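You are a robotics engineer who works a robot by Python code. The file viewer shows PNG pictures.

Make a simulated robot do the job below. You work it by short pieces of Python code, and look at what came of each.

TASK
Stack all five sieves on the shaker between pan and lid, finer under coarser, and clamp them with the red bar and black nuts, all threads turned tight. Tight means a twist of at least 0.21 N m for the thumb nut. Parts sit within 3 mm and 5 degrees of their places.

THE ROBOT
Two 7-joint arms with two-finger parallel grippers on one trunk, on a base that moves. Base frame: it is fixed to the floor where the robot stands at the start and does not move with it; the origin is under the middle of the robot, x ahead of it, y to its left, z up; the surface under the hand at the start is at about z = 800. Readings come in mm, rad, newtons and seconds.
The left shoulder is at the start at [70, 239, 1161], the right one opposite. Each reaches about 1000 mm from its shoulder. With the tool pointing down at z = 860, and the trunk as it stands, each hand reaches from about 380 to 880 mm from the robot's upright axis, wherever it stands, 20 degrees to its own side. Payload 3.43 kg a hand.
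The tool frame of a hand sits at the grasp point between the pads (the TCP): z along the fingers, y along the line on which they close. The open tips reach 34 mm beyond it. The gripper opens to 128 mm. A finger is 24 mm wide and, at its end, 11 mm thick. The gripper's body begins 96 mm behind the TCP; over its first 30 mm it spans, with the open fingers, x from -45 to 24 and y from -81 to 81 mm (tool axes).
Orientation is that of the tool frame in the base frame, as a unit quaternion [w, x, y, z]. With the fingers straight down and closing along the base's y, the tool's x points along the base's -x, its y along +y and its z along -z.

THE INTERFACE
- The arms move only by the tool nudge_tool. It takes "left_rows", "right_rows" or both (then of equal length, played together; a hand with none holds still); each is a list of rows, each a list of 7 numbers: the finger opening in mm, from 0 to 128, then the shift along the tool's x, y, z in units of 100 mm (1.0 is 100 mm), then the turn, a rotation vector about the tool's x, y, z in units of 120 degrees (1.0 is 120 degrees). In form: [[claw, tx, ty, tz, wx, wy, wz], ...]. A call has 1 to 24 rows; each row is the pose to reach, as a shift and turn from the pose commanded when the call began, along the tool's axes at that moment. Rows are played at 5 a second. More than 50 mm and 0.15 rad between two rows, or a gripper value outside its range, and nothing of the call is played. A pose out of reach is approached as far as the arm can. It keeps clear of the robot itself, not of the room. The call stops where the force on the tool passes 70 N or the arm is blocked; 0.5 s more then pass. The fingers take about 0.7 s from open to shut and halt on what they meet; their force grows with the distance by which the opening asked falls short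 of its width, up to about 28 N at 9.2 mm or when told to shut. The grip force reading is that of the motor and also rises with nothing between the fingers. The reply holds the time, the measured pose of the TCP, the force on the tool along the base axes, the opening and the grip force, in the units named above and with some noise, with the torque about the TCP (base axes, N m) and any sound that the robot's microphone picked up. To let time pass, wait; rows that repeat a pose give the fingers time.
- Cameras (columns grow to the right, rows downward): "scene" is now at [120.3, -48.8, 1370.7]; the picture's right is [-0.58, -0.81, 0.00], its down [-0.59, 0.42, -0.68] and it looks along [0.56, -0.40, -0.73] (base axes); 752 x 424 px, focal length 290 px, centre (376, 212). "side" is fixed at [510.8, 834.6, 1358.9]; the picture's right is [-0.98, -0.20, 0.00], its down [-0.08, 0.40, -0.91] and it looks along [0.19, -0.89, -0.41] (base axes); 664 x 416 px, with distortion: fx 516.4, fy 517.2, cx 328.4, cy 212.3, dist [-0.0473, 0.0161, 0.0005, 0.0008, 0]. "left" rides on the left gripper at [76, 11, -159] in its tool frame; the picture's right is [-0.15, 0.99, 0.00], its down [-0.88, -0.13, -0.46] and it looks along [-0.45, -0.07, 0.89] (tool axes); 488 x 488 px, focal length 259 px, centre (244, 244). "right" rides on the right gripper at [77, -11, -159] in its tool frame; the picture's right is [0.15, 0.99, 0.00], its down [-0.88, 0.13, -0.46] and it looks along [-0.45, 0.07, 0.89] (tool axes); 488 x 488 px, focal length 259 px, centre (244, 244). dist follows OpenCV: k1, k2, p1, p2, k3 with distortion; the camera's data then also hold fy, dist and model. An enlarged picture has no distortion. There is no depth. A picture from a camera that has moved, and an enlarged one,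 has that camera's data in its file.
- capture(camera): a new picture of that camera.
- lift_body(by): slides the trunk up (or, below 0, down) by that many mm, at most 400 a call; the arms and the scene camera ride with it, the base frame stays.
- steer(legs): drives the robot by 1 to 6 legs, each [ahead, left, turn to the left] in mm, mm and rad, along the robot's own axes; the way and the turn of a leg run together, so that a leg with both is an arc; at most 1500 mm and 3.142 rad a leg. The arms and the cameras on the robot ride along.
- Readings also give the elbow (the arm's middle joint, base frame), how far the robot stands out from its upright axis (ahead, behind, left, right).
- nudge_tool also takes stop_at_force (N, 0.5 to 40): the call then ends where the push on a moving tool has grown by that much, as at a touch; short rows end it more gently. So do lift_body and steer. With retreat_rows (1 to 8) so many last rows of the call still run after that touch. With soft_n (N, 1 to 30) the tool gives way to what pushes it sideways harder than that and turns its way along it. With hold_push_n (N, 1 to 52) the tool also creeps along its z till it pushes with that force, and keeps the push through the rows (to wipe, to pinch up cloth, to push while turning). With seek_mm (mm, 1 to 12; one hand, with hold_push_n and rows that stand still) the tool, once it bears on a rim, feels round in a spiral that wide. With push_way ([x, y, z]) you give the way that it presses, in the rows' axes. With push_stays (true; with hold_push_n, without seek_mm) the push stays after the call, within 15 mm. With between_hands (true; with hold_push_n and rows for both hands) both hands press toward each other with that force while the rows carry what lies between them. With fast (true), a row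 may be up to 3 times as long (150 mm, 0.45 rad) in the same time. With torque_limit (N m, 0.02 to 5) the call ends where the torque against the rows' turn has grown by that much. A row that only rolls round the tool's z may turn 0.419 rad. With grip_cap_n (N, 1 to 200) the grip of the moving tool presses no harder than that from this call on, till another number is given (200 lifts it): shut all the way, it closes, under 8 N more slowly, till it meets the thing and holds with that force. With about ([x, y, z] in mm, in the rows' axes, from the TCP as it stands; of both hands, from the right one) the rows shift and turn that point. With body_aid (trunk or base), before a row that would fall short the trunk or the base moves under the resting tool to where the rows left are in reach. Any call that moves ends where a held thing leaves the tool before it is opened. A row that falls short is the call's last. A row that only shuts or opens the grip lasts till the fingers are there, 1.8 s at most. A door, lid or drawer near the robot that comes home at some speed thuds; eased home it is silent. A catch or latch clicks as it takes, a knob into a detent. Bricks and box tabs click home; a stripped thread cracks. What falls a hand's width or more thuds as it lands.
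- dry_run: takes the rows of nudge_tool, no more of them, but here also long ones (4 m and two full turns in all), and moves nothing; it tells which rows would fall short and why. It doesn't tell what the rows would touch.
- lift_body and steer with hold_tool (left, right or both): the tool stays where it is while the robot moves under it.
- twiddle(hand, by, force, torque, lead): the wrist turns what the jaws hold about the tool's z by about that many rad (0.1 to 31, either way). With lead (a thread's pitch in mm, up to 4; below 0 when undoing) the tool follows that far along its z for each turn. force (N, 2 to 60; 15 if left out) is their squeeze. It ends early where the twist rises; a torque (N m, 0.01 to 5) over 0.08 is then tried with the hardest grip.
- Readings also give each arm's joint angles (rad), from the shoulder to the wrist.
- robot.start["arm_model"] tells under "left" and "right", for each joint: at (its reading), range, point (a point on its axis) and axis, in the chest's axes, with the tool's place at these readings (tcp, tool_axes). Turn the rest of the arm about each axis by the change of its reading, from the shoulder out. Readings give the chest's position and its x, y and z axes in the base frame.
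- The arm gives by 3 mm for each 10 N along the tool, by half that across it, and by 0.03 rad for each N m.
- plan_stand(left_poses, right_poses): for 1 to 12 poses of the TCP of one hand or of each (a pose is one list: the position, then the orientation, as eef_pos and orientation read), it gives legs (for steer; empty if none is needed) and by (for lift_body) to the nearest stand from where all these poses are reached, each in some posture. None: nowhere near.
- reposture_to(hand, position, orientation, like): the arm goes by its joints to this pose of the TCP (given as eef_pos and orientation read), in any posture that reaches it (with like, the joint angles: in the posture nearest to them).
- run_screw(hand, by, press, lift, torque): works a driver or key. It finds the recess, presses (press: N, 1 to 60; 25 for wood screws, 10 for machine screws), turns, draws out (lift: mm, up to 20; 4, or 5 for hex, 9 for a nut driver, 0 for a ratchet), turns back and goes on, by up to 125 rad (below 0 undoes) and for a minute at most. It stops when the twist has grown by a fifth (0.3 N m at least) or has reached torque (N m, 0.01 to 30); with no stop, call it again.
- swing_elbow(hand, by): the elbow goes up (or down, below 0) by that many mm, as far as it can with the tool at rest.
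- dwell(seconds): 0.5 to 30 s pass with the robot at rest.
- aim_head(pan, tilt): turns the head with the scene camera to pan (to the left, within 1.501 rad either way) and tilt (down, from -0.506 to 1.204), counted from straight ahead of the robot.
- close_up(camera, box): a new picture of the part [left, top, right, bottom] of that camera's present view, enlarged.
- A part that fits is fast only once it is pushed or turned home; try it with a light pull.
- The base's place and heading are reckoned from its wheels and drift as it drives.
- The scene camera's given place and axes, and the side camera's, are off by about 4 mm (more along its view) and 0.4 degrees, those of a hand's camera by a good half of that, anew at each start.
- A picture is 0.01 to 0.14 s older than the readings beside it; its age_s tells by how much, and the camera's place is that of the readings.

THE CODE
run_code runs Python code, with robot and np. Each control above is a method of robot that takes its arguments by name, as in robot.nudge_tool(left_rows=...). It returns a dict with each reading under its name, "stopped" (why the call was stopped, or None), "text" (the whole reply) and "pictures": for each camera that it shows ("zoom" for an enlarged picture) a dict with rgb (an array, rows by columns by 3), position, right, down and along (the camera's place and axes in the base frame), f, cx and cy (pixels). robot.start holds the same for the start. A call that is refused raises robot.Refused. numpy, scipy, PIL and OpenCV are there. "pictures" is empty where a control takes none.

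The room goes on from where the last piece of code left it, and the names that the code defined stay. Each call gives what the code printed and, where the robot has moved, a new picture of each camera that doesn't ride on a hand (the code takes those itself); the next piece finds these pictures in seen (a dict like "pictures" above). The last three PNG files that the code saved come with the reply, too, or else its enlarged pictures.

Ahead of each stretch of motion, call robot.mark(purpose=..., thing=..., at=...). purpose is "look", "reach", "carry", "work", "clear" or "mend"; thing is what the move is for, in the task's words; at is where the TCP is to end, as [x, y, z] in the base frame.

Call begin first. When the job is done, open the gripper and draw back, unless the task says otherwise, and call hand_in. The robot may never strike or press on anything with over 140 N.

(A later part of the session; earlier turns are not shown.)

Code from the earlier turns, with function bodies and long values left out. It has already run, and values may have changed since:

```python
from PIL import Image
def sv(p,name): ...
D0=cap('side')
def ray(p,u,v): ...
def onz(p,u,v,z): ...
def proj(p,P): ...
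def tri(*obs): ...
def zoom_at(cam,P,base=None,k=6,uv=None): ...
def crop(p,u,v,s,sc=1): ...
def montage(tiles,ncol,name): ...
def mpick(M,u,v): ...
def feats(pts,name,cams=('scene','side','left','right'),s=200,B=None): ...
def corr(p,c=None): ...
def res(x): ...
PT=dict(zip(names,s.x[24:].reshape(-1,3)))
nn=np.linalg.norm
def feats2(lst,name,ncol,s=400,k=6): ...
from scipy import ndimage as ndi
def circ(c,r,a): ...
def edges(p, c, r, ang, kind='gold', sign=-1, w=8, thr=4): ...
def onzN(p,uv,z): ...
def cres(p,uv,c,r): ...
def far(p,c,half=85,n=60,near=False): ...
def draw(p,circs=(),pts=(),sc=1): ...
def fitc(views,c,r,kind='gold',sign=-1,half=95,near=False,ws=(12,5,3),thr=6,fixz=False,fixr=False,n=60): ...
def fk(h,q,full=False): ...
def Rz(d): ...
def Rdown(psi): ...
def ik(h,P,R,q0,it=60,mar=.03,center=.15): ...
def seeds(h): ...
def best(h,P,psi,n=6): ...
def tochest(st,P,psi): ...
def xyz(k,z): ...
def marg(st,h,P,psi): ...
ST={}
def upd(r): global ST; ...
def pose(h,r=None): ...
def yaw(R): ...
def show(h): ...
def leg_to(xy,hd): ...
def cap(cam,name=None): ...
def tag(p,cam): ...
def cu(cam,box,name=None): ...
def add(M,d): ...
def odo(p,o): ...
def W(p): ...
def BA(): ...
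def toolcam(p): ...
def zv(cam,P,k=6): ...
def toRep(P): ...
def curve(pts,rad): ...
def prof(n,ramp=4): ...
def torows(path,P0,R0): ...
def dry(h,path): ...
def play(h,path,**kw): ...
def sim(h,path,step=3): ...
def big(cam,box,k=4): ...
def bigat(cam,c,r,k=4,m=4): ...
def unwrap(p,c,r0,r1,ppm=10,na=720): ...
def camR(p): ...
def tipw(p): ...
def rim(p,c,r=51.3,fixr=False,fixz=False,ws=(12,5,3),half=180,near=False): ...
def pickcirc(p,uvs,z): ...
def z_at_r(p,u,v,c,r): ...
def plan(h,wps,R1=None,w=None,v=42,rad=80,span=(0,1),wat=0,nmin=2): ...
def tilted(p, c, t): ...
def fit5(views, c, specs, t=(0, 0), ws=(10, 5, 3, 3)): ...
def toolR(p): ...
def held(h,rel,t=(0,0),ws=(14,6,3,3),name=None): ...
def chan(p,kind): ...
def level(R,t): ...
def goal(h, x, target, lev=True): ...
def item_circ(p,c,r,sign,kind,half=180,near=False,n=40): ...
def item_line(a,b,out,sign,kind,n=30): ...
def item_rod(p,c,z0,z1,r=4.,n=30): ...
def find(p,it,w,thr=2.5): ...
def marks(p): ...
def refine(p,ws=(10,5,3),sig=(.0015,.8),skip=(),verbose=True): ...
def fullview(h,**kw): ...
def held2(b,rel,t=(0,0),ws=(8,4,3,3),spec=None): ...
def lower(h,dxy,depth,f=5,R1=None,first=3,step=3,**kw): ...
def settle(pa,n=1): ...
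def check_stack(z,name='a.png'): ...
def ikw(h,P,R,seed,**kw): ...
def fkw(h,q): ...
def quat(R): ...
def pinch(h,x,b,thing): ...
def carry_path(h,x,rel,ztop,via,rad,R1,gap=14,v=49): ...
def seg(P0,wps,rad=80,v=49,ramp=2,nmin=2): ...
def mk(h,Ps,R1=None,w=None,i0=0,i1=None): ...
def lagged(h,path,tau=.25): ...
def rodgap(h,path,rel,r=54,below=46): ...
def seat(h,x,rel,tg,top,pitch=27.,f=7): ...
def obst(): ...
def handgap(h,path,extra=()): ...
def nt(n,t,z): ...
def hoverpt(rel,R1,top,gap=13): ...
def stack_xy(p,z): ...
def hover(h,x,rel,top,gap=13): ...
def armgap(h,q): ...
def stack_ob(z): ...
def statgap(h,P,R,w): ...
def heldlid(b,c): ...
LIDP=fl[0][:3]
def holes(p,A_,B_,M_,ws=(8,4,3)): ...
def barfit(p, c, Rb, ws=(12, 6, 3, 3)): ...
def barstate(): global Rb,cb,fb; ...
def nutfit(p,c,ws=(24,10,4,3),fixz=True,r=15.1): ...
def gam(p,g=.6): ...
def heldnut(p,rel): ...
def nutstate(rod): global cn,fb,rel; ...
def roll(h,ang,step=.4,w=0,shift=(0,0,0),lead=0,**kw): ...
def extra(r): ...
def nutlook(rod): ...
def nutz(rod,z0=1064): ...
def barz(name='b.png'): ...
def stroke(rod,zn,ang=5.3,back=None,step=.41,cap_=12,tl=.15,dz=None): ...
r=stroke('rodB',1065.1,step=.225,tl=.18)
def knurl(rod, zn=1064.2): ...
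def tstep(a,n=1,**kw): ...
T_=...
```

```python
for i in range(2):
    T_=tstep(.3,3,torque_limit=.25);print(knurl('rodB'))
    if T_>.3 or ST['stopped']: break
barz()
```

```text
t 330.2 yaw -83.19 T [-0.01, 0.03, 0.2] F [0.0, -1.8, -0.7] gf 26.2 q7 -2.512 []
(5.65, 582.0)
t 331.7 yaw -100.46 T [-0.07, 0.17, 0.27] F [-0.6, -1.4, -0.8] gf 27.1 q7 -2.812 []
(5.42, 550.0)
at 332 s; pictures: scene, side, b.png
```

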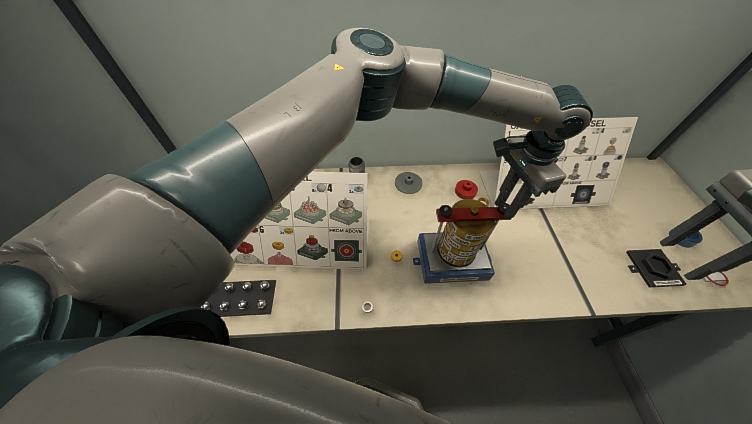

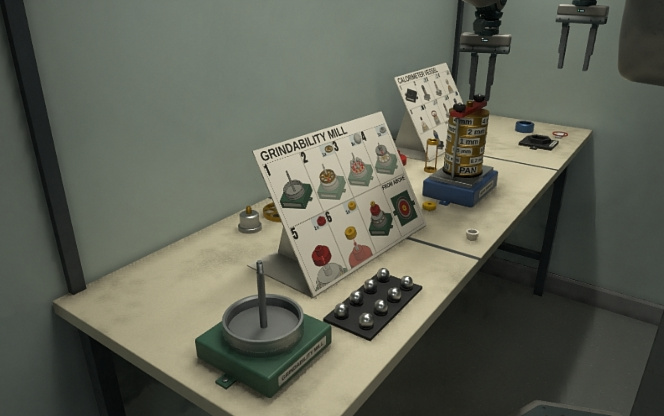

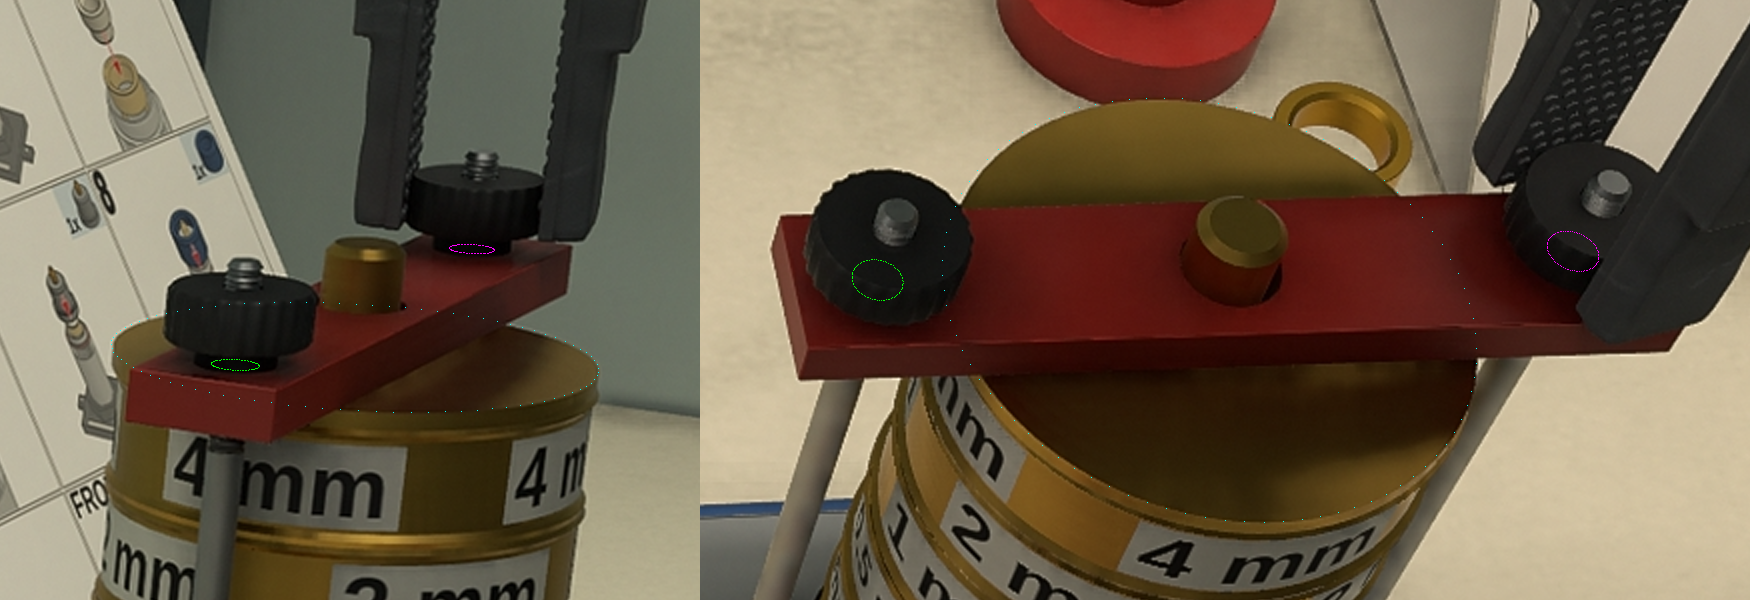

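```python
def regrip(back):
    n=int(np.ceil(back/.415));rows=[[42,0,0,0,0,0,0]]+[[42,0,0,0,0,0,float(-a/np.radians(120))] for a in np.linspace(0,back,n+1)[1:]];rows+=[rows[-1],[0]+rows[-1][1:]]
    upd(robot.nudge_tool(left_rows=rows,grip_cap_n=200));show('left')
regrip(1.2);print(knurl('rodB'))
T_=tstep(.3,3,torque_limit=.5);print(knurl('rodB'))
for i in range(3):
    if T_>.345 or ST['stopped']: break
    T_=tstep(.18,2,torque_limit=.25);print(knurl('rodB'))
nutz('rodB',1064);barz()
```

```text
left t 334.1 stop: None P [ 388.3 -666.5 1088.6] yaw -32.0 tilt [0.003 0.001] F [1.0, 1.3, 1.7] T [-0.07, 0.08, 0.0] w 30.6 gf 28.3 
   q [1.587, -0.063, -1.836, 1.213, -1.464, 1.325, -1.616] elb [520.5, -358.0, 1402.1] chest [53.0, -123.1, 1406.5]
(-1.36, 277.0)
t 335.8 yaw -49.18 T [0.16, -0.15, 0.12] F [0.3, 0.2, 1.8] gf 28.9 q7 -1.913 []
(-6.96, 430.0)
t 336.6 yaw -58.72 T [-0.01, 0.1, 0.21] F [-0.5, 3.2, 2.7] gf 28.0 q7 -2.089 []
(6.85, 464.0)
t 337.4 yaw -68.97 T [-0.02, -0.04, 0.39] F [-0.2, -1.2, 3.0] gf 27.8 q7 -2.265 []
(-0.25, 432.0)
nut top z 1064.23 (0.02, [60]) (0.01, [60]) rod - tip [-0.   -0.1  16.25]
at 337 s; pictures: scene, side, b.png
```

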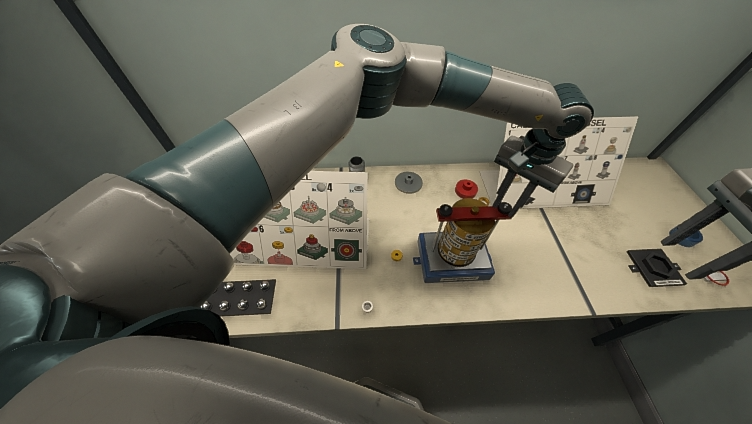

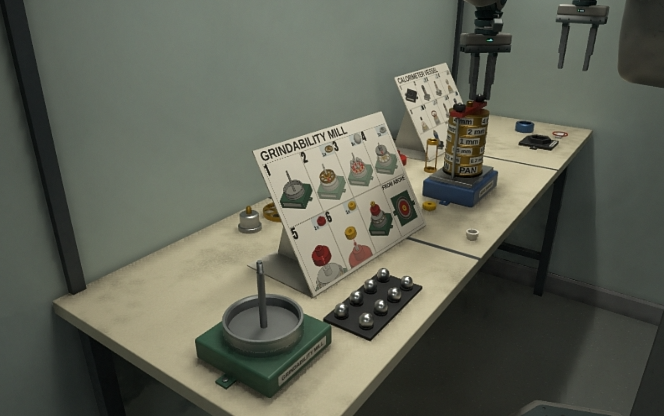

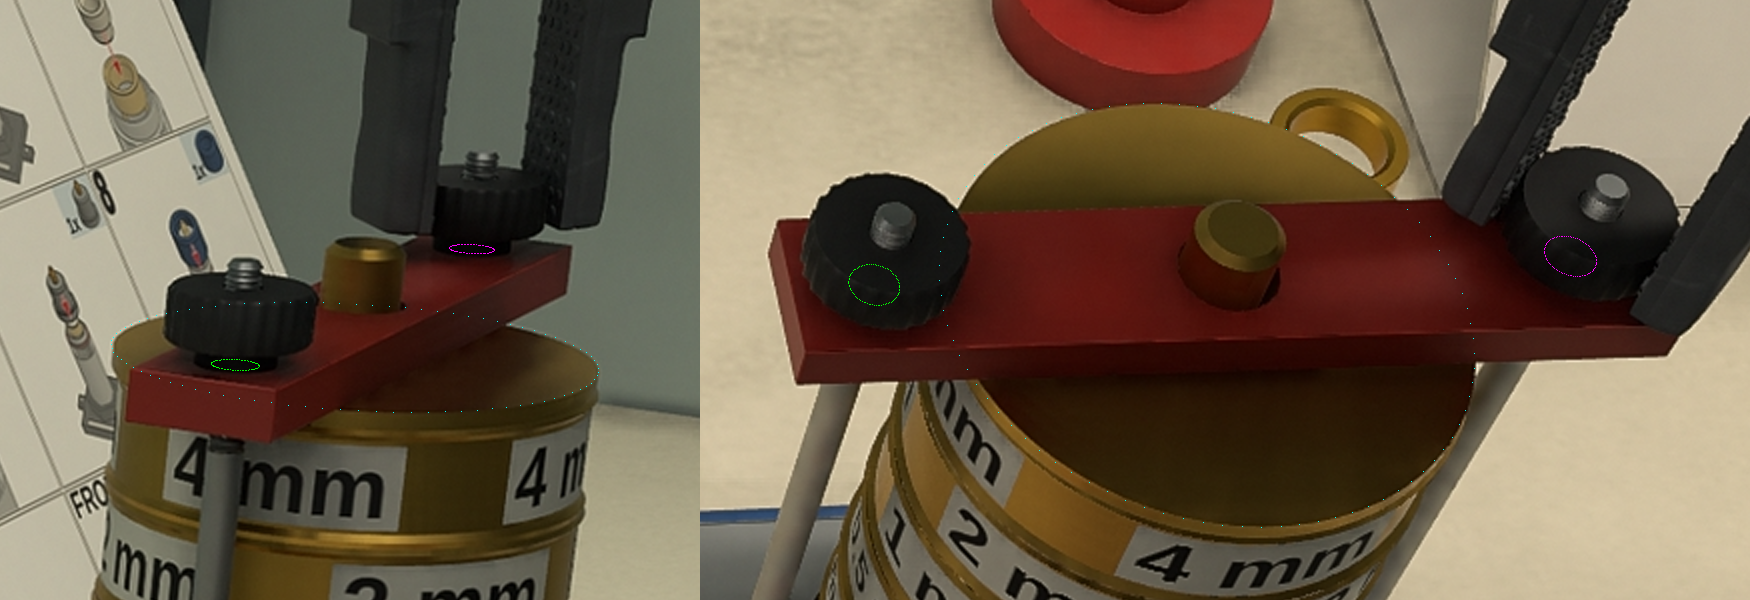

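```python
def tread(n=4):
    o=[]
    for i in range(n):
        r=upd(robot.dwell(seconds=.5));o.append(ST['left_wrist_torque']+ST['left_contact_force']+[yaw(pose('left')[1]),ST['left_grip_width']])
    print(np.array(o),extra(r));return np.mean(o,0)[2]
def knurl(rod,zn=1064.2,N=26,scan=False):
    # phase of the knurl in the world (deg, counter-clockwise positive, modulo 360/N)
    z=zv('left',PT[rod]-[0,0,5],6)
    a=fitc([z],PT[rod],3.03,'lum',-1,half=180,thr=2,ws=(14,6,3),fixz=True,fixr=True);o=[]
    G=chan(z,'log')+chan(z,'red')*.3
    for off,dz in((np.pi,11.3),(0,.8)):
        c=np.r_[a[0][:2],zn-dz];an=np.radians(yaw(toolR(z)))+off+np.radians(np.linspace(-55,55,220))
        pr=np.mean([ndi.map_coordinates(G,(proj(z,circ(c,r_,an))-.5).T[::-1],order=1) for r_ in(15.2,15.4,15.6,15.8)],0);pr=pr-ndi.gaussian_filter1d(pr,15)
        if scan: print({n:int(abs(np.sum(pr*np.exp(1j*n*an)))) for n in range(22,31)})
        f_=np.sum(pr*np.exp(1j*N*an));o.append((round(float(np.degrees(np.angle(f_))/N),1),int(abs(f_))))
    return o
print(knurl('rodB',scan=True));print(tread());print(knurl('rodB'));nutlook('rodB')
```

```text
{22: 363, 23: 417, 24: 403, 25: 363, 26: 321, 27: 257, 28: 173, 29: 116, 30: 103}
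{22: 1629, 23: 2808, 24: 3083, 25: 2344, 26: 1067, 27: 453, 28: 824, 29: 613, 30: 91}
[(-0.9, 321), (1.9, 1067)]
[[ -0.03   -0.08    0.35   -0.6    -1.3     3.5   -69.064  30.5  ]
 [ -0.03   -0.17    0.34   -1.5    -1.8     2.8   -69.223  30.5  ]
 [ -0.02   -0.09    0.33   -0.5    -1.3     2.8   -69.223  30.5  ]
 [  0.01    0.03    0.33   -0.7    -1.8     2.7   -69.223  30.5  ]] []
0.3375
[(-1.2, 351), (1.9, 1116)]
at 339 s; pictures: scene, side, a.png
```

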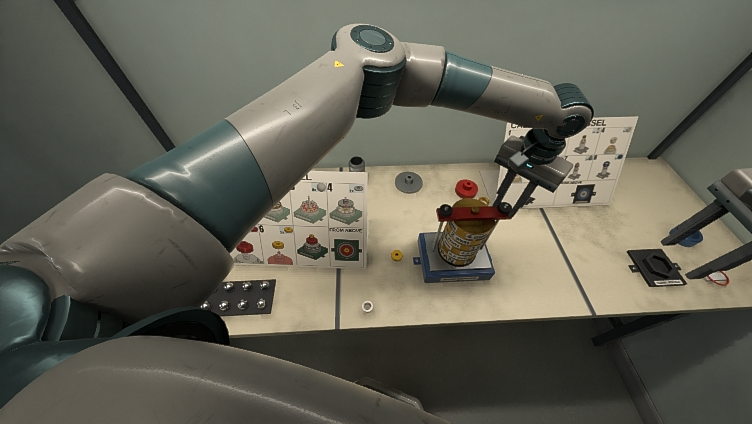

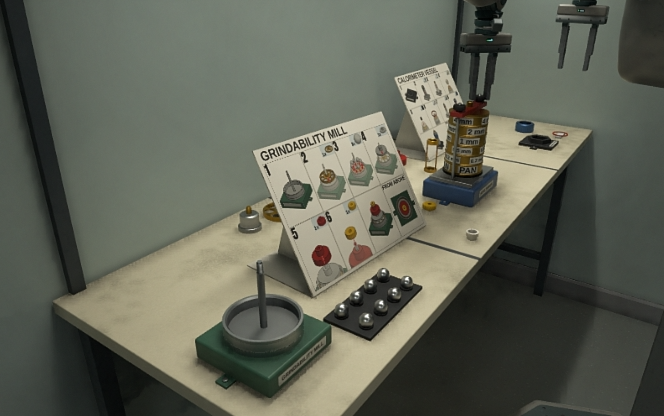

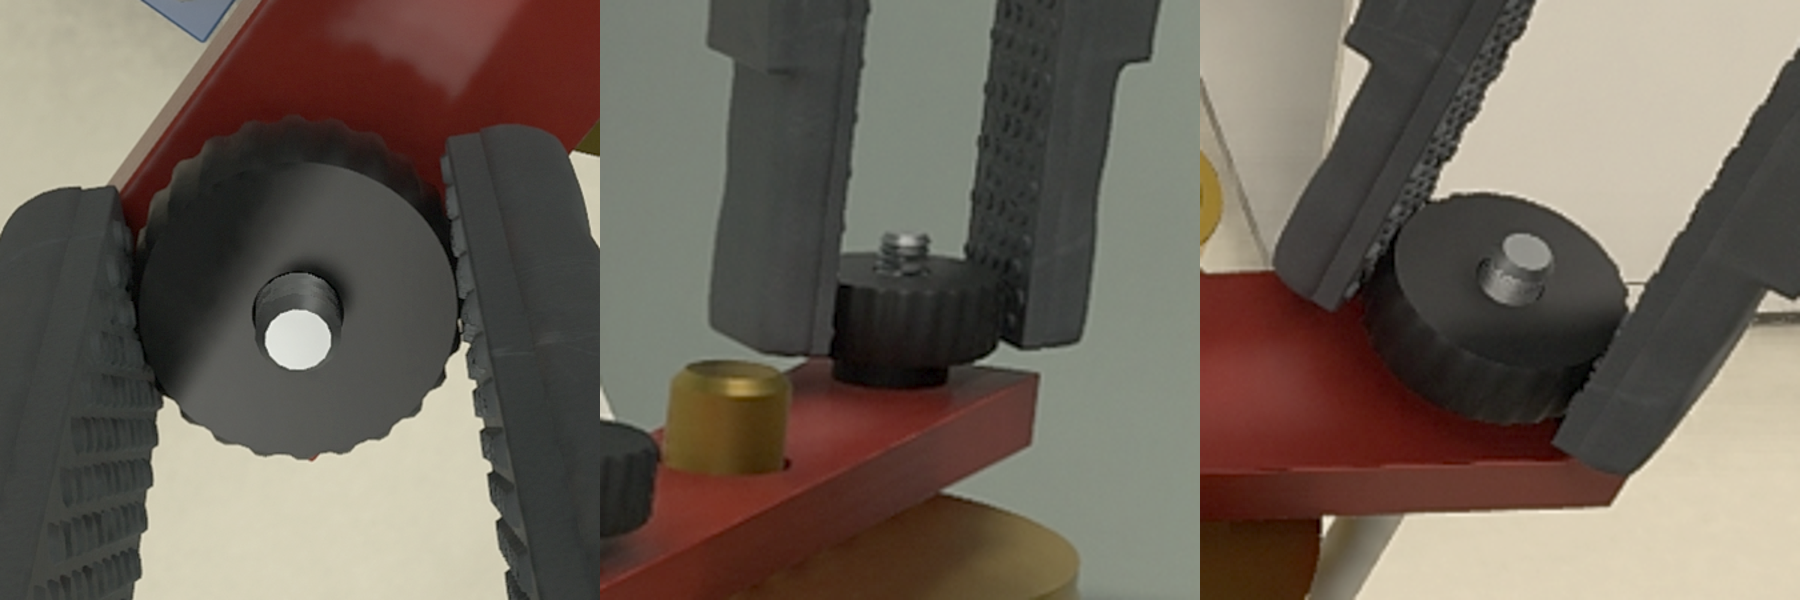

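```python
kB=knurl('rodB',N=24);print(kB)
P,R=pose('left');tg=P+PT['rodA']-PT['rodB']+[0,0,-1]
robot.mark(purpose='clear',thing='second black nut',at=(P+[0,0,45]).tolist())
play('left',[(48,P,R)]);print(knurl('rodB',N=24))
robot.mark(purpose='reach',thing='black nut',at=tg.tolist())
A=seg(P,[P+[0,0,45],tg+[0,0,45],tg],18,v=20,ramp=3);pa=settle(mk('left',A,Rz(100)@R,i1=13));print(len(pa),dry('left',pa),[(p[0]-P).round().tolist() for p in lagged('left',pa)[7::8]])
play('left',pa)
zz,dd=nutz('rodA',1064);print(knurl('rodA',N=24));nutlook('rodA')
```

```text
[(6.0, 429), (6.9, 3069)]
left t 340.1 stop: None P [ 388.7 -665.5 1085.8] yaw -69.6 tilt [0.001 0.004] F [0.2, -0.5, -0.1] T [-0.03, 0.0, 0.01] w 47.5 gf 0.1 
   q [1.569, -0.063, -1.813, 1.204, -1.484, 1.346, -2.276] elb [518.6, -358.5, 1394.9] chest [50.5, -124.2, 1406.7]
   ["left joints allow a turn about the tool's z of: [0.698, -5.411]"]
[(5.6, 399), (6.9, 2715)]
16 every row is in reach [[-0.0, 1.0, -1.0], [-0.0, 0.0, 5.0], [-0.0, 0.0, 14.0], [1.0, 3.0, 27.0], [5.0, 11.0, 36.0], [10.0, 24.0, 41.0], [17.0, 39.0, 43.0], [24.0, 55.0, 44.0], [31.0, 72.0, 44.0], [39.0, 88.0, 44.0], [46.0, 105.0, 43.0], [52.0, 118.0, 37.0], [55.0, 126.0, 26.0], [57.0, 129.0, 15.0], [57.0, 131.0, 7.0], [58.0, 132.0, 2.0], [58.0, 132.0, 0.0], [58.0, 132.0, -0.0], [58.0, 132.0, -1.0], [58.0, 132.0, -1.0]]
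left t 343.6 stop: None P [ 446.8 -536.8 1087.3] yaw 30.5 tilt [-0.001 -0.003] F [-1.2, 0.2, 0.3] T [0.02, -0.03, 0.01] w 47.5 gf 0.0 
   q [1.665, 0.26, -1.927, 1.703, -1.525, 1.222, -0.365] elb [618.1, -262.0, 1438.9] chest [52.6, -123.5, 1409.1]
   ["left joints allow a turn about the tool's z of: [2.618, -3.316]"]
nut top z 1063.34 (0.58, [26]) (0.02, [60]) rod - tip [ 0.53  2.03 14.92]
[(2.8, 612), (5.4, 2635)]
at 344 s; pictures: scene, side, a.png
```

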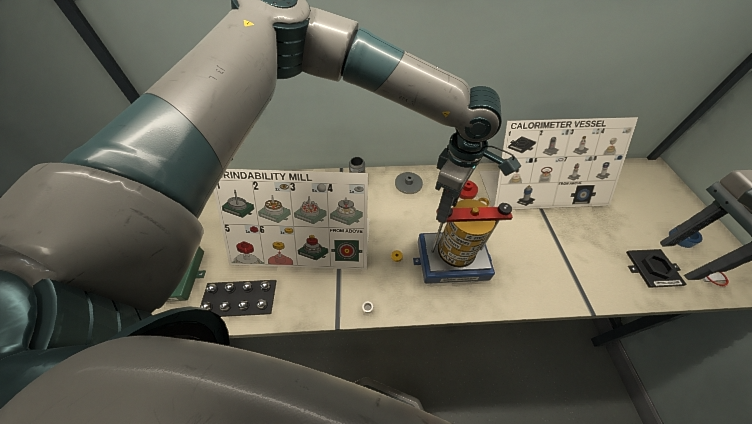

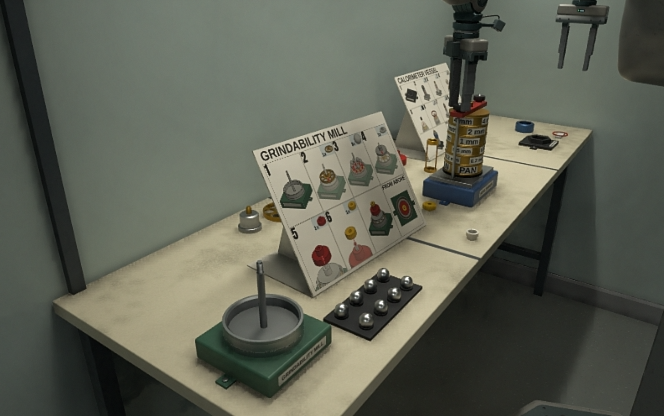

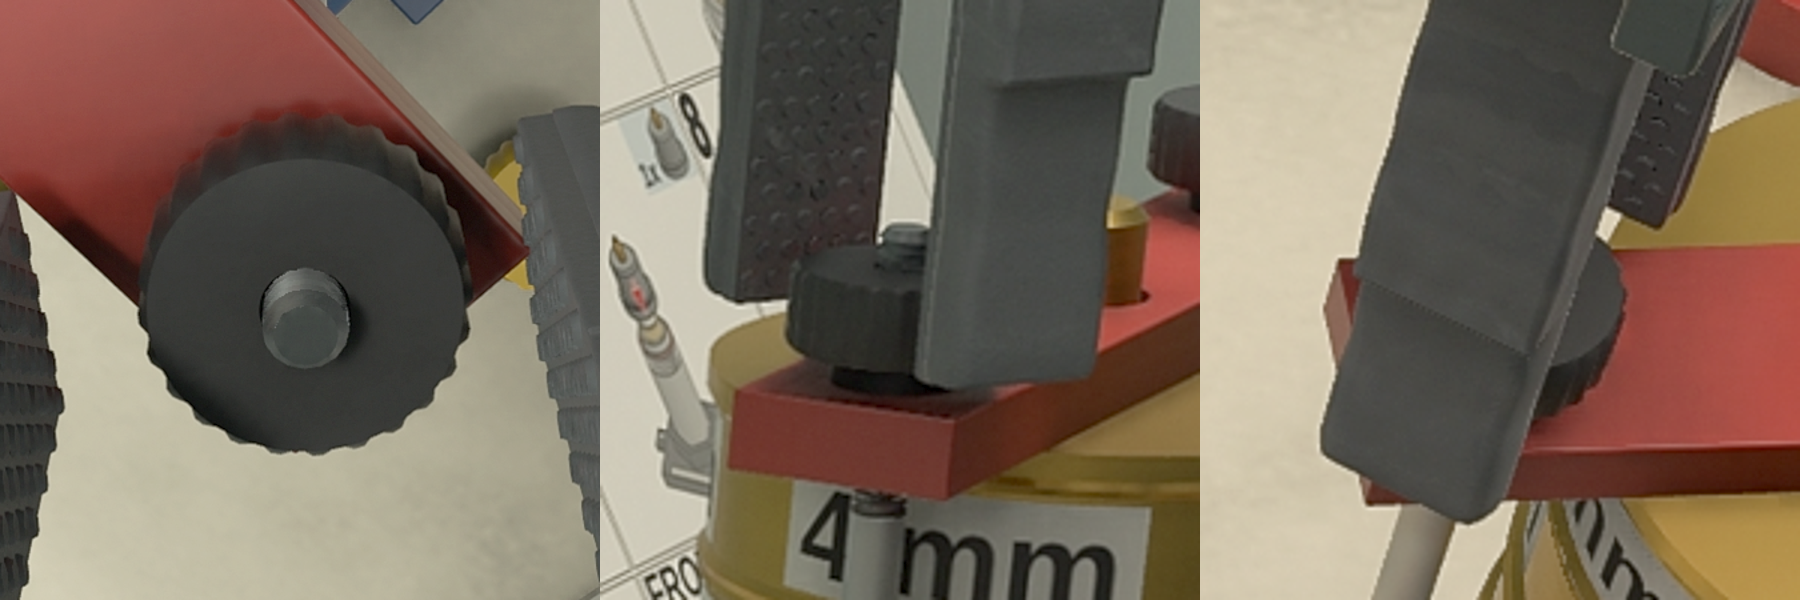

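```python
P,R=pose('left');P1=P+[.3,1.8,-1.6]
robot.mark(purpose='work',thing='black nut',at=P1.tolist())
play('left',[(48,P1,R)]*2+[(0,P1,R)],grip_cap_n=200);print(knurl('rodA',N=24))
for i in range(4):
    T_=tstep(.2,2,torque_limit=.45);print(knurl('rodA',N=24))
    if T_>.34 or ST['stopped']: break
nutlook('rodA')
```

```text
left t 345.1 stop: None P [ 447.6 -532.6 1087.3] yaw 30.4 tilt [-0.005 -0.005] F [1.1, 2.4, -0.1] T [-0.12, 0.04, -0.02] w 30.8 gf 28.4 
   q [1.663, 0.264, -1.93, 1.71, -1.529, 1.222, -0.361] elb [618.4, -263.0, 1439.4] chest [52.9, -123.2, 1409.1]
   ["left joints allow a turn about the tool's z of: [2.618, -3.316]"]
[(-1.0, 49), (2.2, 2163)]
t 346.0 yaw 19.34 T [-0.05, -0.04, 0.22] F [-0.3, -1.2, -0.2] gf 27.7 q7 -0.553 []
[(-6.7, 481), (-6.7, 3139)]
t 346.9 yaw 7.80 T [0.0, 0.07, 0.23] F [-0.5, -2.3, -0.4] gf 27.8 q7 -0.756 []
[(-3.9, 256), (-3.4, 2863)]
t 347.8 yaw -3.67 T [0.1, 0.01, 0.2] F [-1.6, -3.4, -0.4] gf 28.3 q7 -0.956 []
[(0.1, 359), (0.6, 2999)]
t 348.8 yaw -14.82 T [-0.18, 0.05, 0.27] F [-0.4, -1.6, -0.4] gf 28.3 q7 -1.157 []
[(4.3, 365), (4.7, 3138)]
at 349 s; pictures: scene, side, a.png
```

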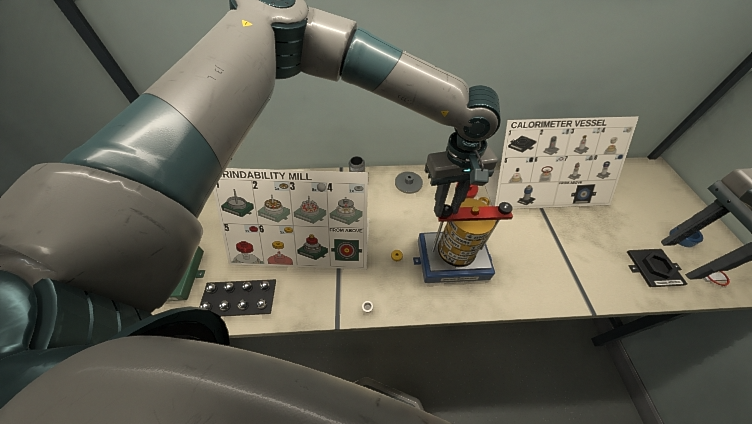

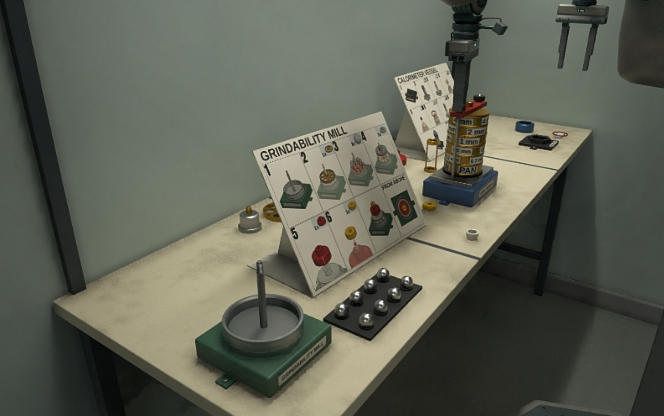

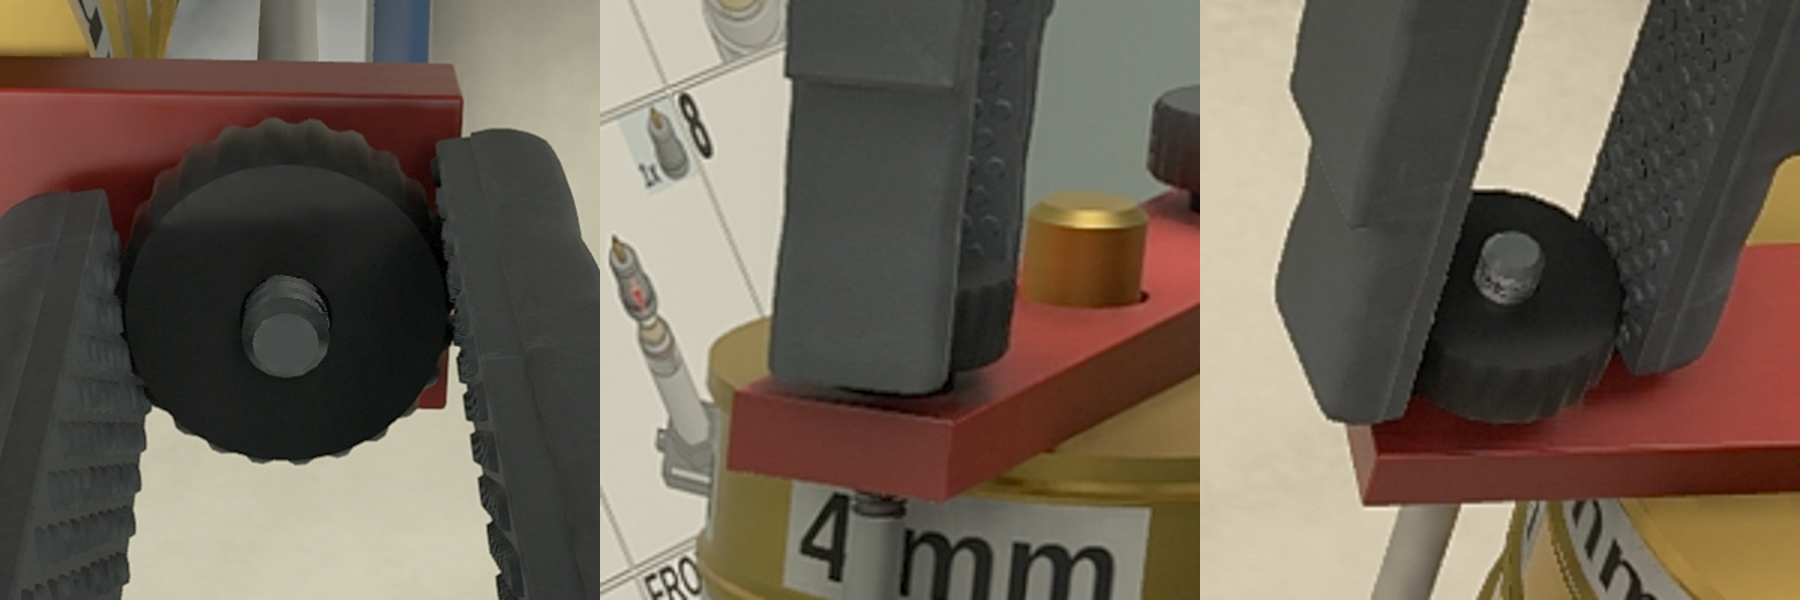

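```python
for i in range(5):
    T_=tstep(.2,2,torque_limit=.25);print(knurl('rodA',N=24))
    if T_>.345 or ST['stopped']: break
print(tread(2));barz()
```

```text
t 349.7 yaw -26.49 T [-0.05, -0.02, 0.3] F [-0.7, -1.8, 0.5] gf 28.2 q7 -1.358 []
[(-5.7, 490), (-6.6, 3003)]
t 350.6 yaw -37.92 T [0.06, -0.13, 0.31] F [-0.9, -4.0, 0.3] gf 27.9 q7 -1.559 []
[(-1.6, 342), (-3.0, 3052)]
t 351.6 yaw -49.44 T [0.05, -0.11, 0.34] F [-0.3, -2.9, 0.4] gf 28.5 q7 -1.759 []
[(3.1, 372), (1.1, 2388)]
t 352.7 yaw -60.67 T [0.0, -0.07, 0.31] F [-3.8, -2.0, 0.9] gf 28.5 q7 -1.948 []
[(-5.2, 124), (6.8, 2467)]
t 353.5 yaw -72.59 T [0.0, 0.02, 0.18] F [-3.3, -1.3, -0.5] gf 27.0 q7 -2.166 []
[(-7.0, 121), (6.5, 2095)]
[[ -0.09    0.22    0.04   -2.6    -1.1     0.2   -72.755  30.4  ]
 [ -0.05   -0.01    0.05   -2.     -1.      0.9   -72.846  30.4  ]] []
0.045
at 355 s; pictures: scene, side, b.png
```

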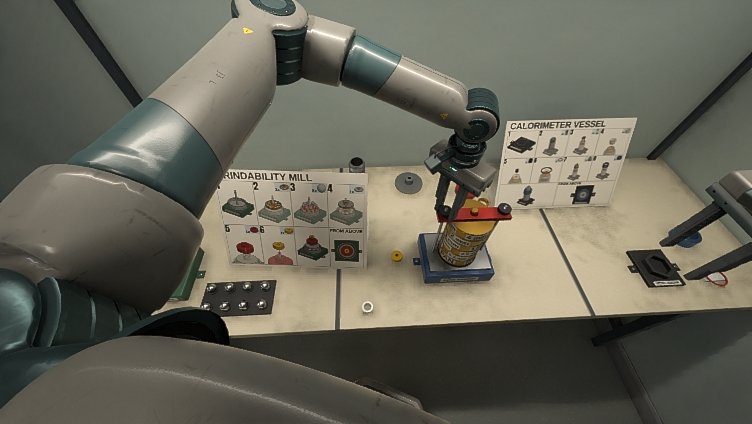

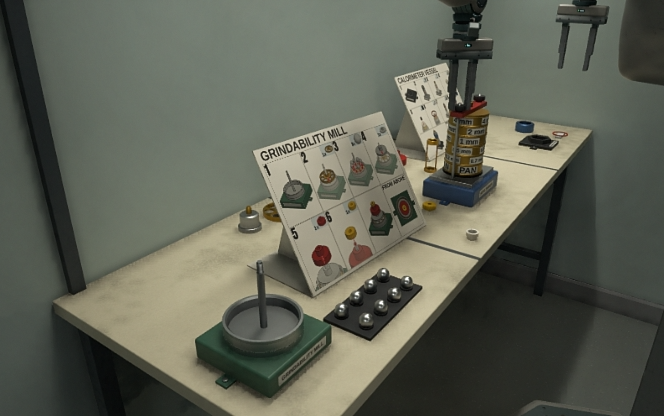

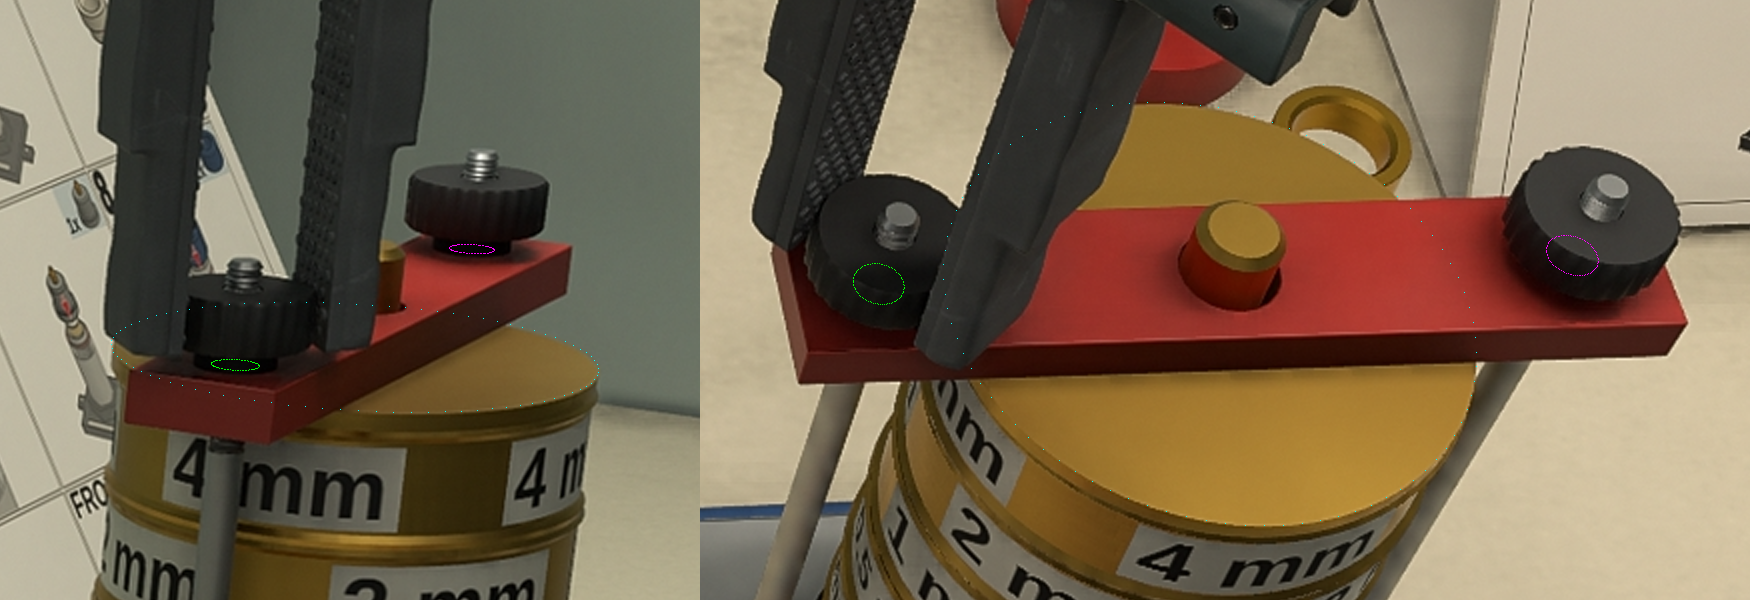

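```python
print(knurl('rodA',N=24))
P,R=pose('left');tg=P+PT['rodB']-PT['rodA']+[0,-.7,0]
robot.mark(purpose='clear',thing='black nut',at=(P+[0,0,45]).tolist())
play('left',[(48,P,R)]);print(knurl('rodA',N=24));nutz('rodA',1063.8)
robot.mark(purpose='reach',thing='second black nut',at=tg.tolist())
A=seg(P,[P+[0,0,45],tg+[0,0,45],tg],18,v=22,ramp=3);pa=settle(mk('left',A,Rz(12)@R,i1=10))
play('left',pa)
zz,dd=nutz('rodB',1064);print(knurl('rodB',N=24),kB)
assert nn(dd[:2])<4 and 12<dd[2]<19.5
P,R=pose('left');P1=P+[dd[0]*.8,dd[1]*.8,dd[2]-16.5]
robot.mark(purpose='work',thing='second black nut',at=P1.tolist())
play('left',[(48,P1,R)]*2+[(0,P1,R)],grip_cap_n=200);print(knurl('rodB',N=24))
for i in range(4):
    T_=tstep(.07,1);print(knurl('rodB',N=24))
    if T_>.29 or ST['stopped']: break
nutlook('rodB')
```

```text
[(-6.7, 148), (6.6, 2067)]
left t 355.6 stop: None P [ 449.  -535.4 1086. ] yaw -72.8 tilt [-0.002 -0.003] F [0.0, -0.1, -0.3] T [-0.02, -0.02, -0.05] w 48.5 gf 0.1 
   q [1.641, 0.271, -1.901, 1.709, -1.552, 1.248, -2.162] elb [619.4, -258.7, 1431.2] chest [52.5, -123.1, 1409.4]
   ["left joints allow a turn about the tool's z of: [0.698, -5.411]"]
[(-6.5, 257), (6.6, 1923)]
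nut top z 1063.62 (0.23, [60]) (0.12, [60]) rod - tip [-1.33 -1.03 16.06]
left t 358.9 stop: None P [ 388.3 -668.2 1086.9] yaw -60.7 tilt [-0.012 -0.005] F [0.4, 0.1, -0.1] T [0.0, -0.03, -0.03] w 48.5 gf 0.1 
   q [1.587, -0.066, -1.852, 1.201, -1.445, 1.3, -2.128] elb [518.7, -360.9, 1403.2] chest [52.2, -124.3, 1408.1]
   ["left joints allow a turn about the tool's z of: [0.873, -5.411]"]
nut top z 1063.81 (0.02, [60]) (0.26, [59]) rod - tip [ 1.51  1.5  17.35]
[(6.0, 520), (6.9, 2646)] [(6.0, 429), (6.9, 3069)]
left t 360.3 stop: None P [ 389.6 -667.5 1086.3] yaw -60.7 tilt [-0.014 -0.004] F [-1.3, -3.1, -0.2] T [0.04, -0.28, -0.07] w 30.3 gf 28.1 
   q [1.588, -0.059, -1.852, 1.208, -1.445, 1.302, -2.128] elb [523.1, -356.3, 1403.9] chest [52.2, -124.4, 1408.1]
   ["left joints allow a turn about the tool's z of: [0.873, -5.411]"]
[(6.5, 551), (6.9, 2788)]
t 361.0 yaw -63.60 T [0.13, -0.11, 0.48] F [0.1, -0.6, -0.3] gf 27.6 q7 -2.18 []
[(6.9, 490), (6.8, 2851)]
at 361 s; pictures: scene, side, a.png
```

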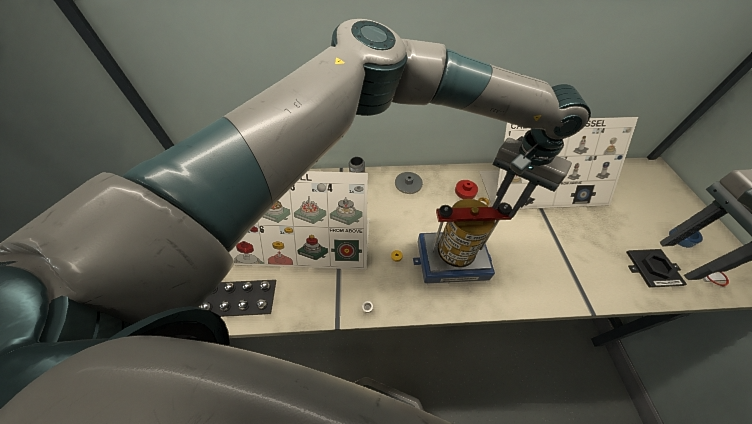

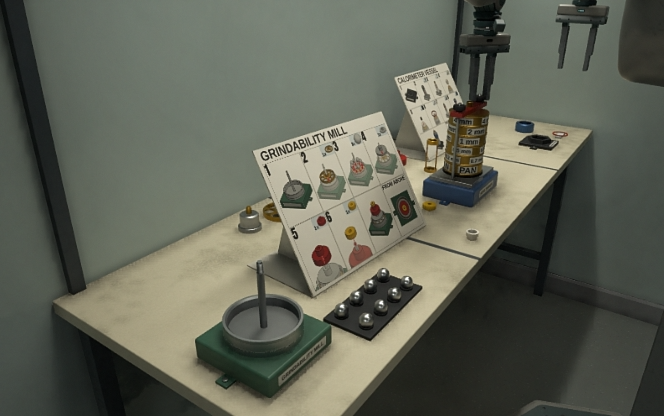

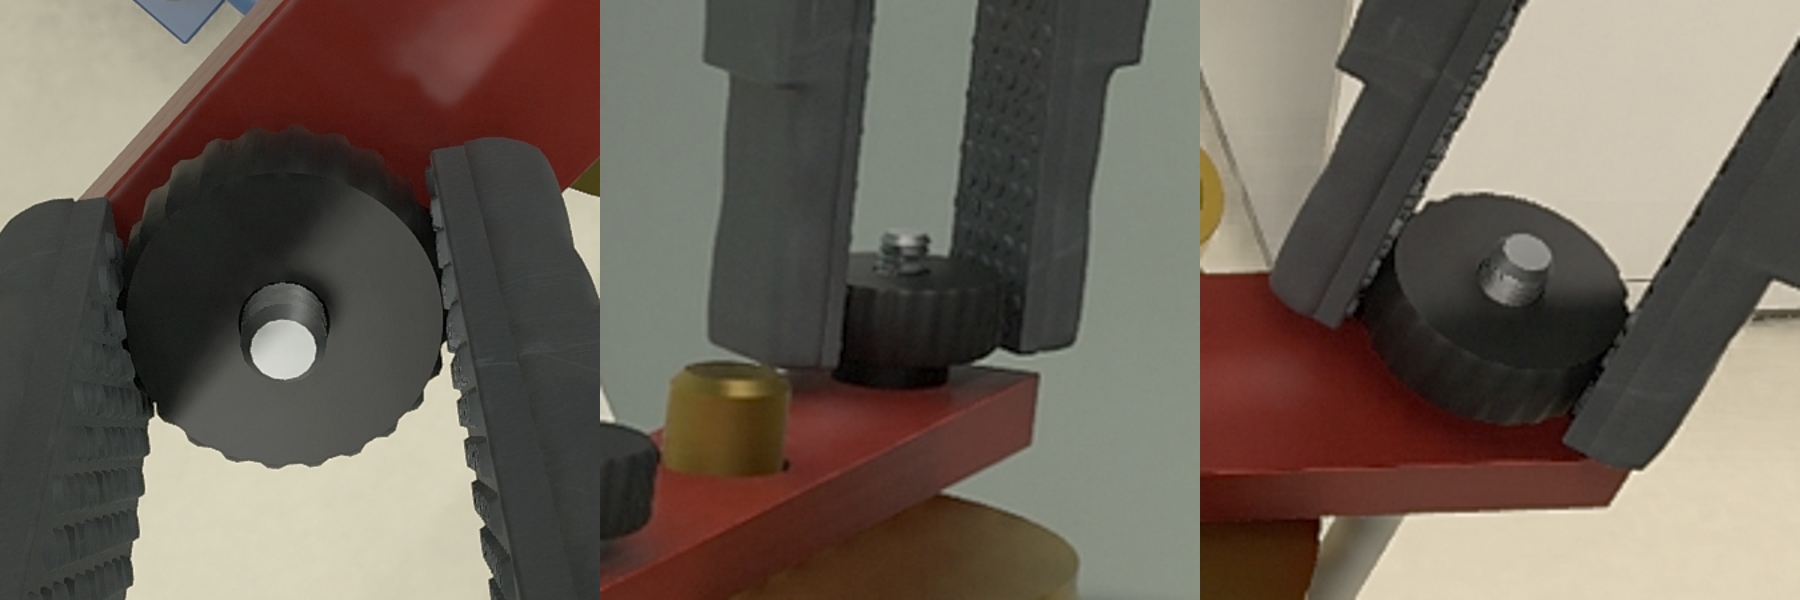

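```python
P,R=pose('left');end=nt(520,-380,1230)
robot.mark(purpose='clear',thing='second black nut',at=end.tolist())
A=seg(P,[P+[0,0,80],end],35,v=36,ramp=3);pa=[(56,P,R)]+mk('left',A,w=56);d=dry('left',pa);print(d)
assert d=='every row is in reach'
play('left',pa)
fb=fullview('left',verbose=False);sb=refine(W(big('scene',[340,170,640,370],4)),verbose=False);d_=zv('side',xyz('ring',960),3.6)
fl=fitc([fb,sb],LIDP,54.25,'blue',0,half=100,thr=3,ws=(6,4,3),fixr=True,n=150);print('lid',fl,fl[0][:2]-PT['ring'][:2])
ov=[(xyz('ring',896.8+27*i),53.7) for i in range(6)]
Image.fromarray(np.hstack([draw(d_,[],sc=2)['rgb'][:,350:1000],draw(d_,ov,sc=2)['rgb'][:,350:1000]])).save('a.png')
s_=zv('scene',xyz('ring',960),4);sv(draw(s_,ov,sc=2),'b.png')
D2=cap('side');Image.fromarray(np.hstack([D0['rgb'],D2['rgb']])).save('c.png')
```

```text
every row is in reach
left t 364.4 stop: None P [ 324.7 -553.3 1228.4] yaw -64.7 tilt [-0.009 -0.004] F [-0.4, 0.2, 0.2] T [-0.07, -0.01, 0.01] w 56.1 gf 0.1 
   q [1.841, 0.087, -1.733, 1.745, -1.326, 1.381, -1.831] elb [559.9, -310.0, 1517.4] chest [51.8, -123.2, 1407.7]
   ["left joints allow a turn about the tool's z of: [1.047, -5.411]"]
lid (array([ 418.916, -600.005, 1035.012,   54.25 ]), 0.25, [67, 115]) [-0.256 -0.102]
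at 364 s; pictures: scene, side, a.png, b.png, c.png
```

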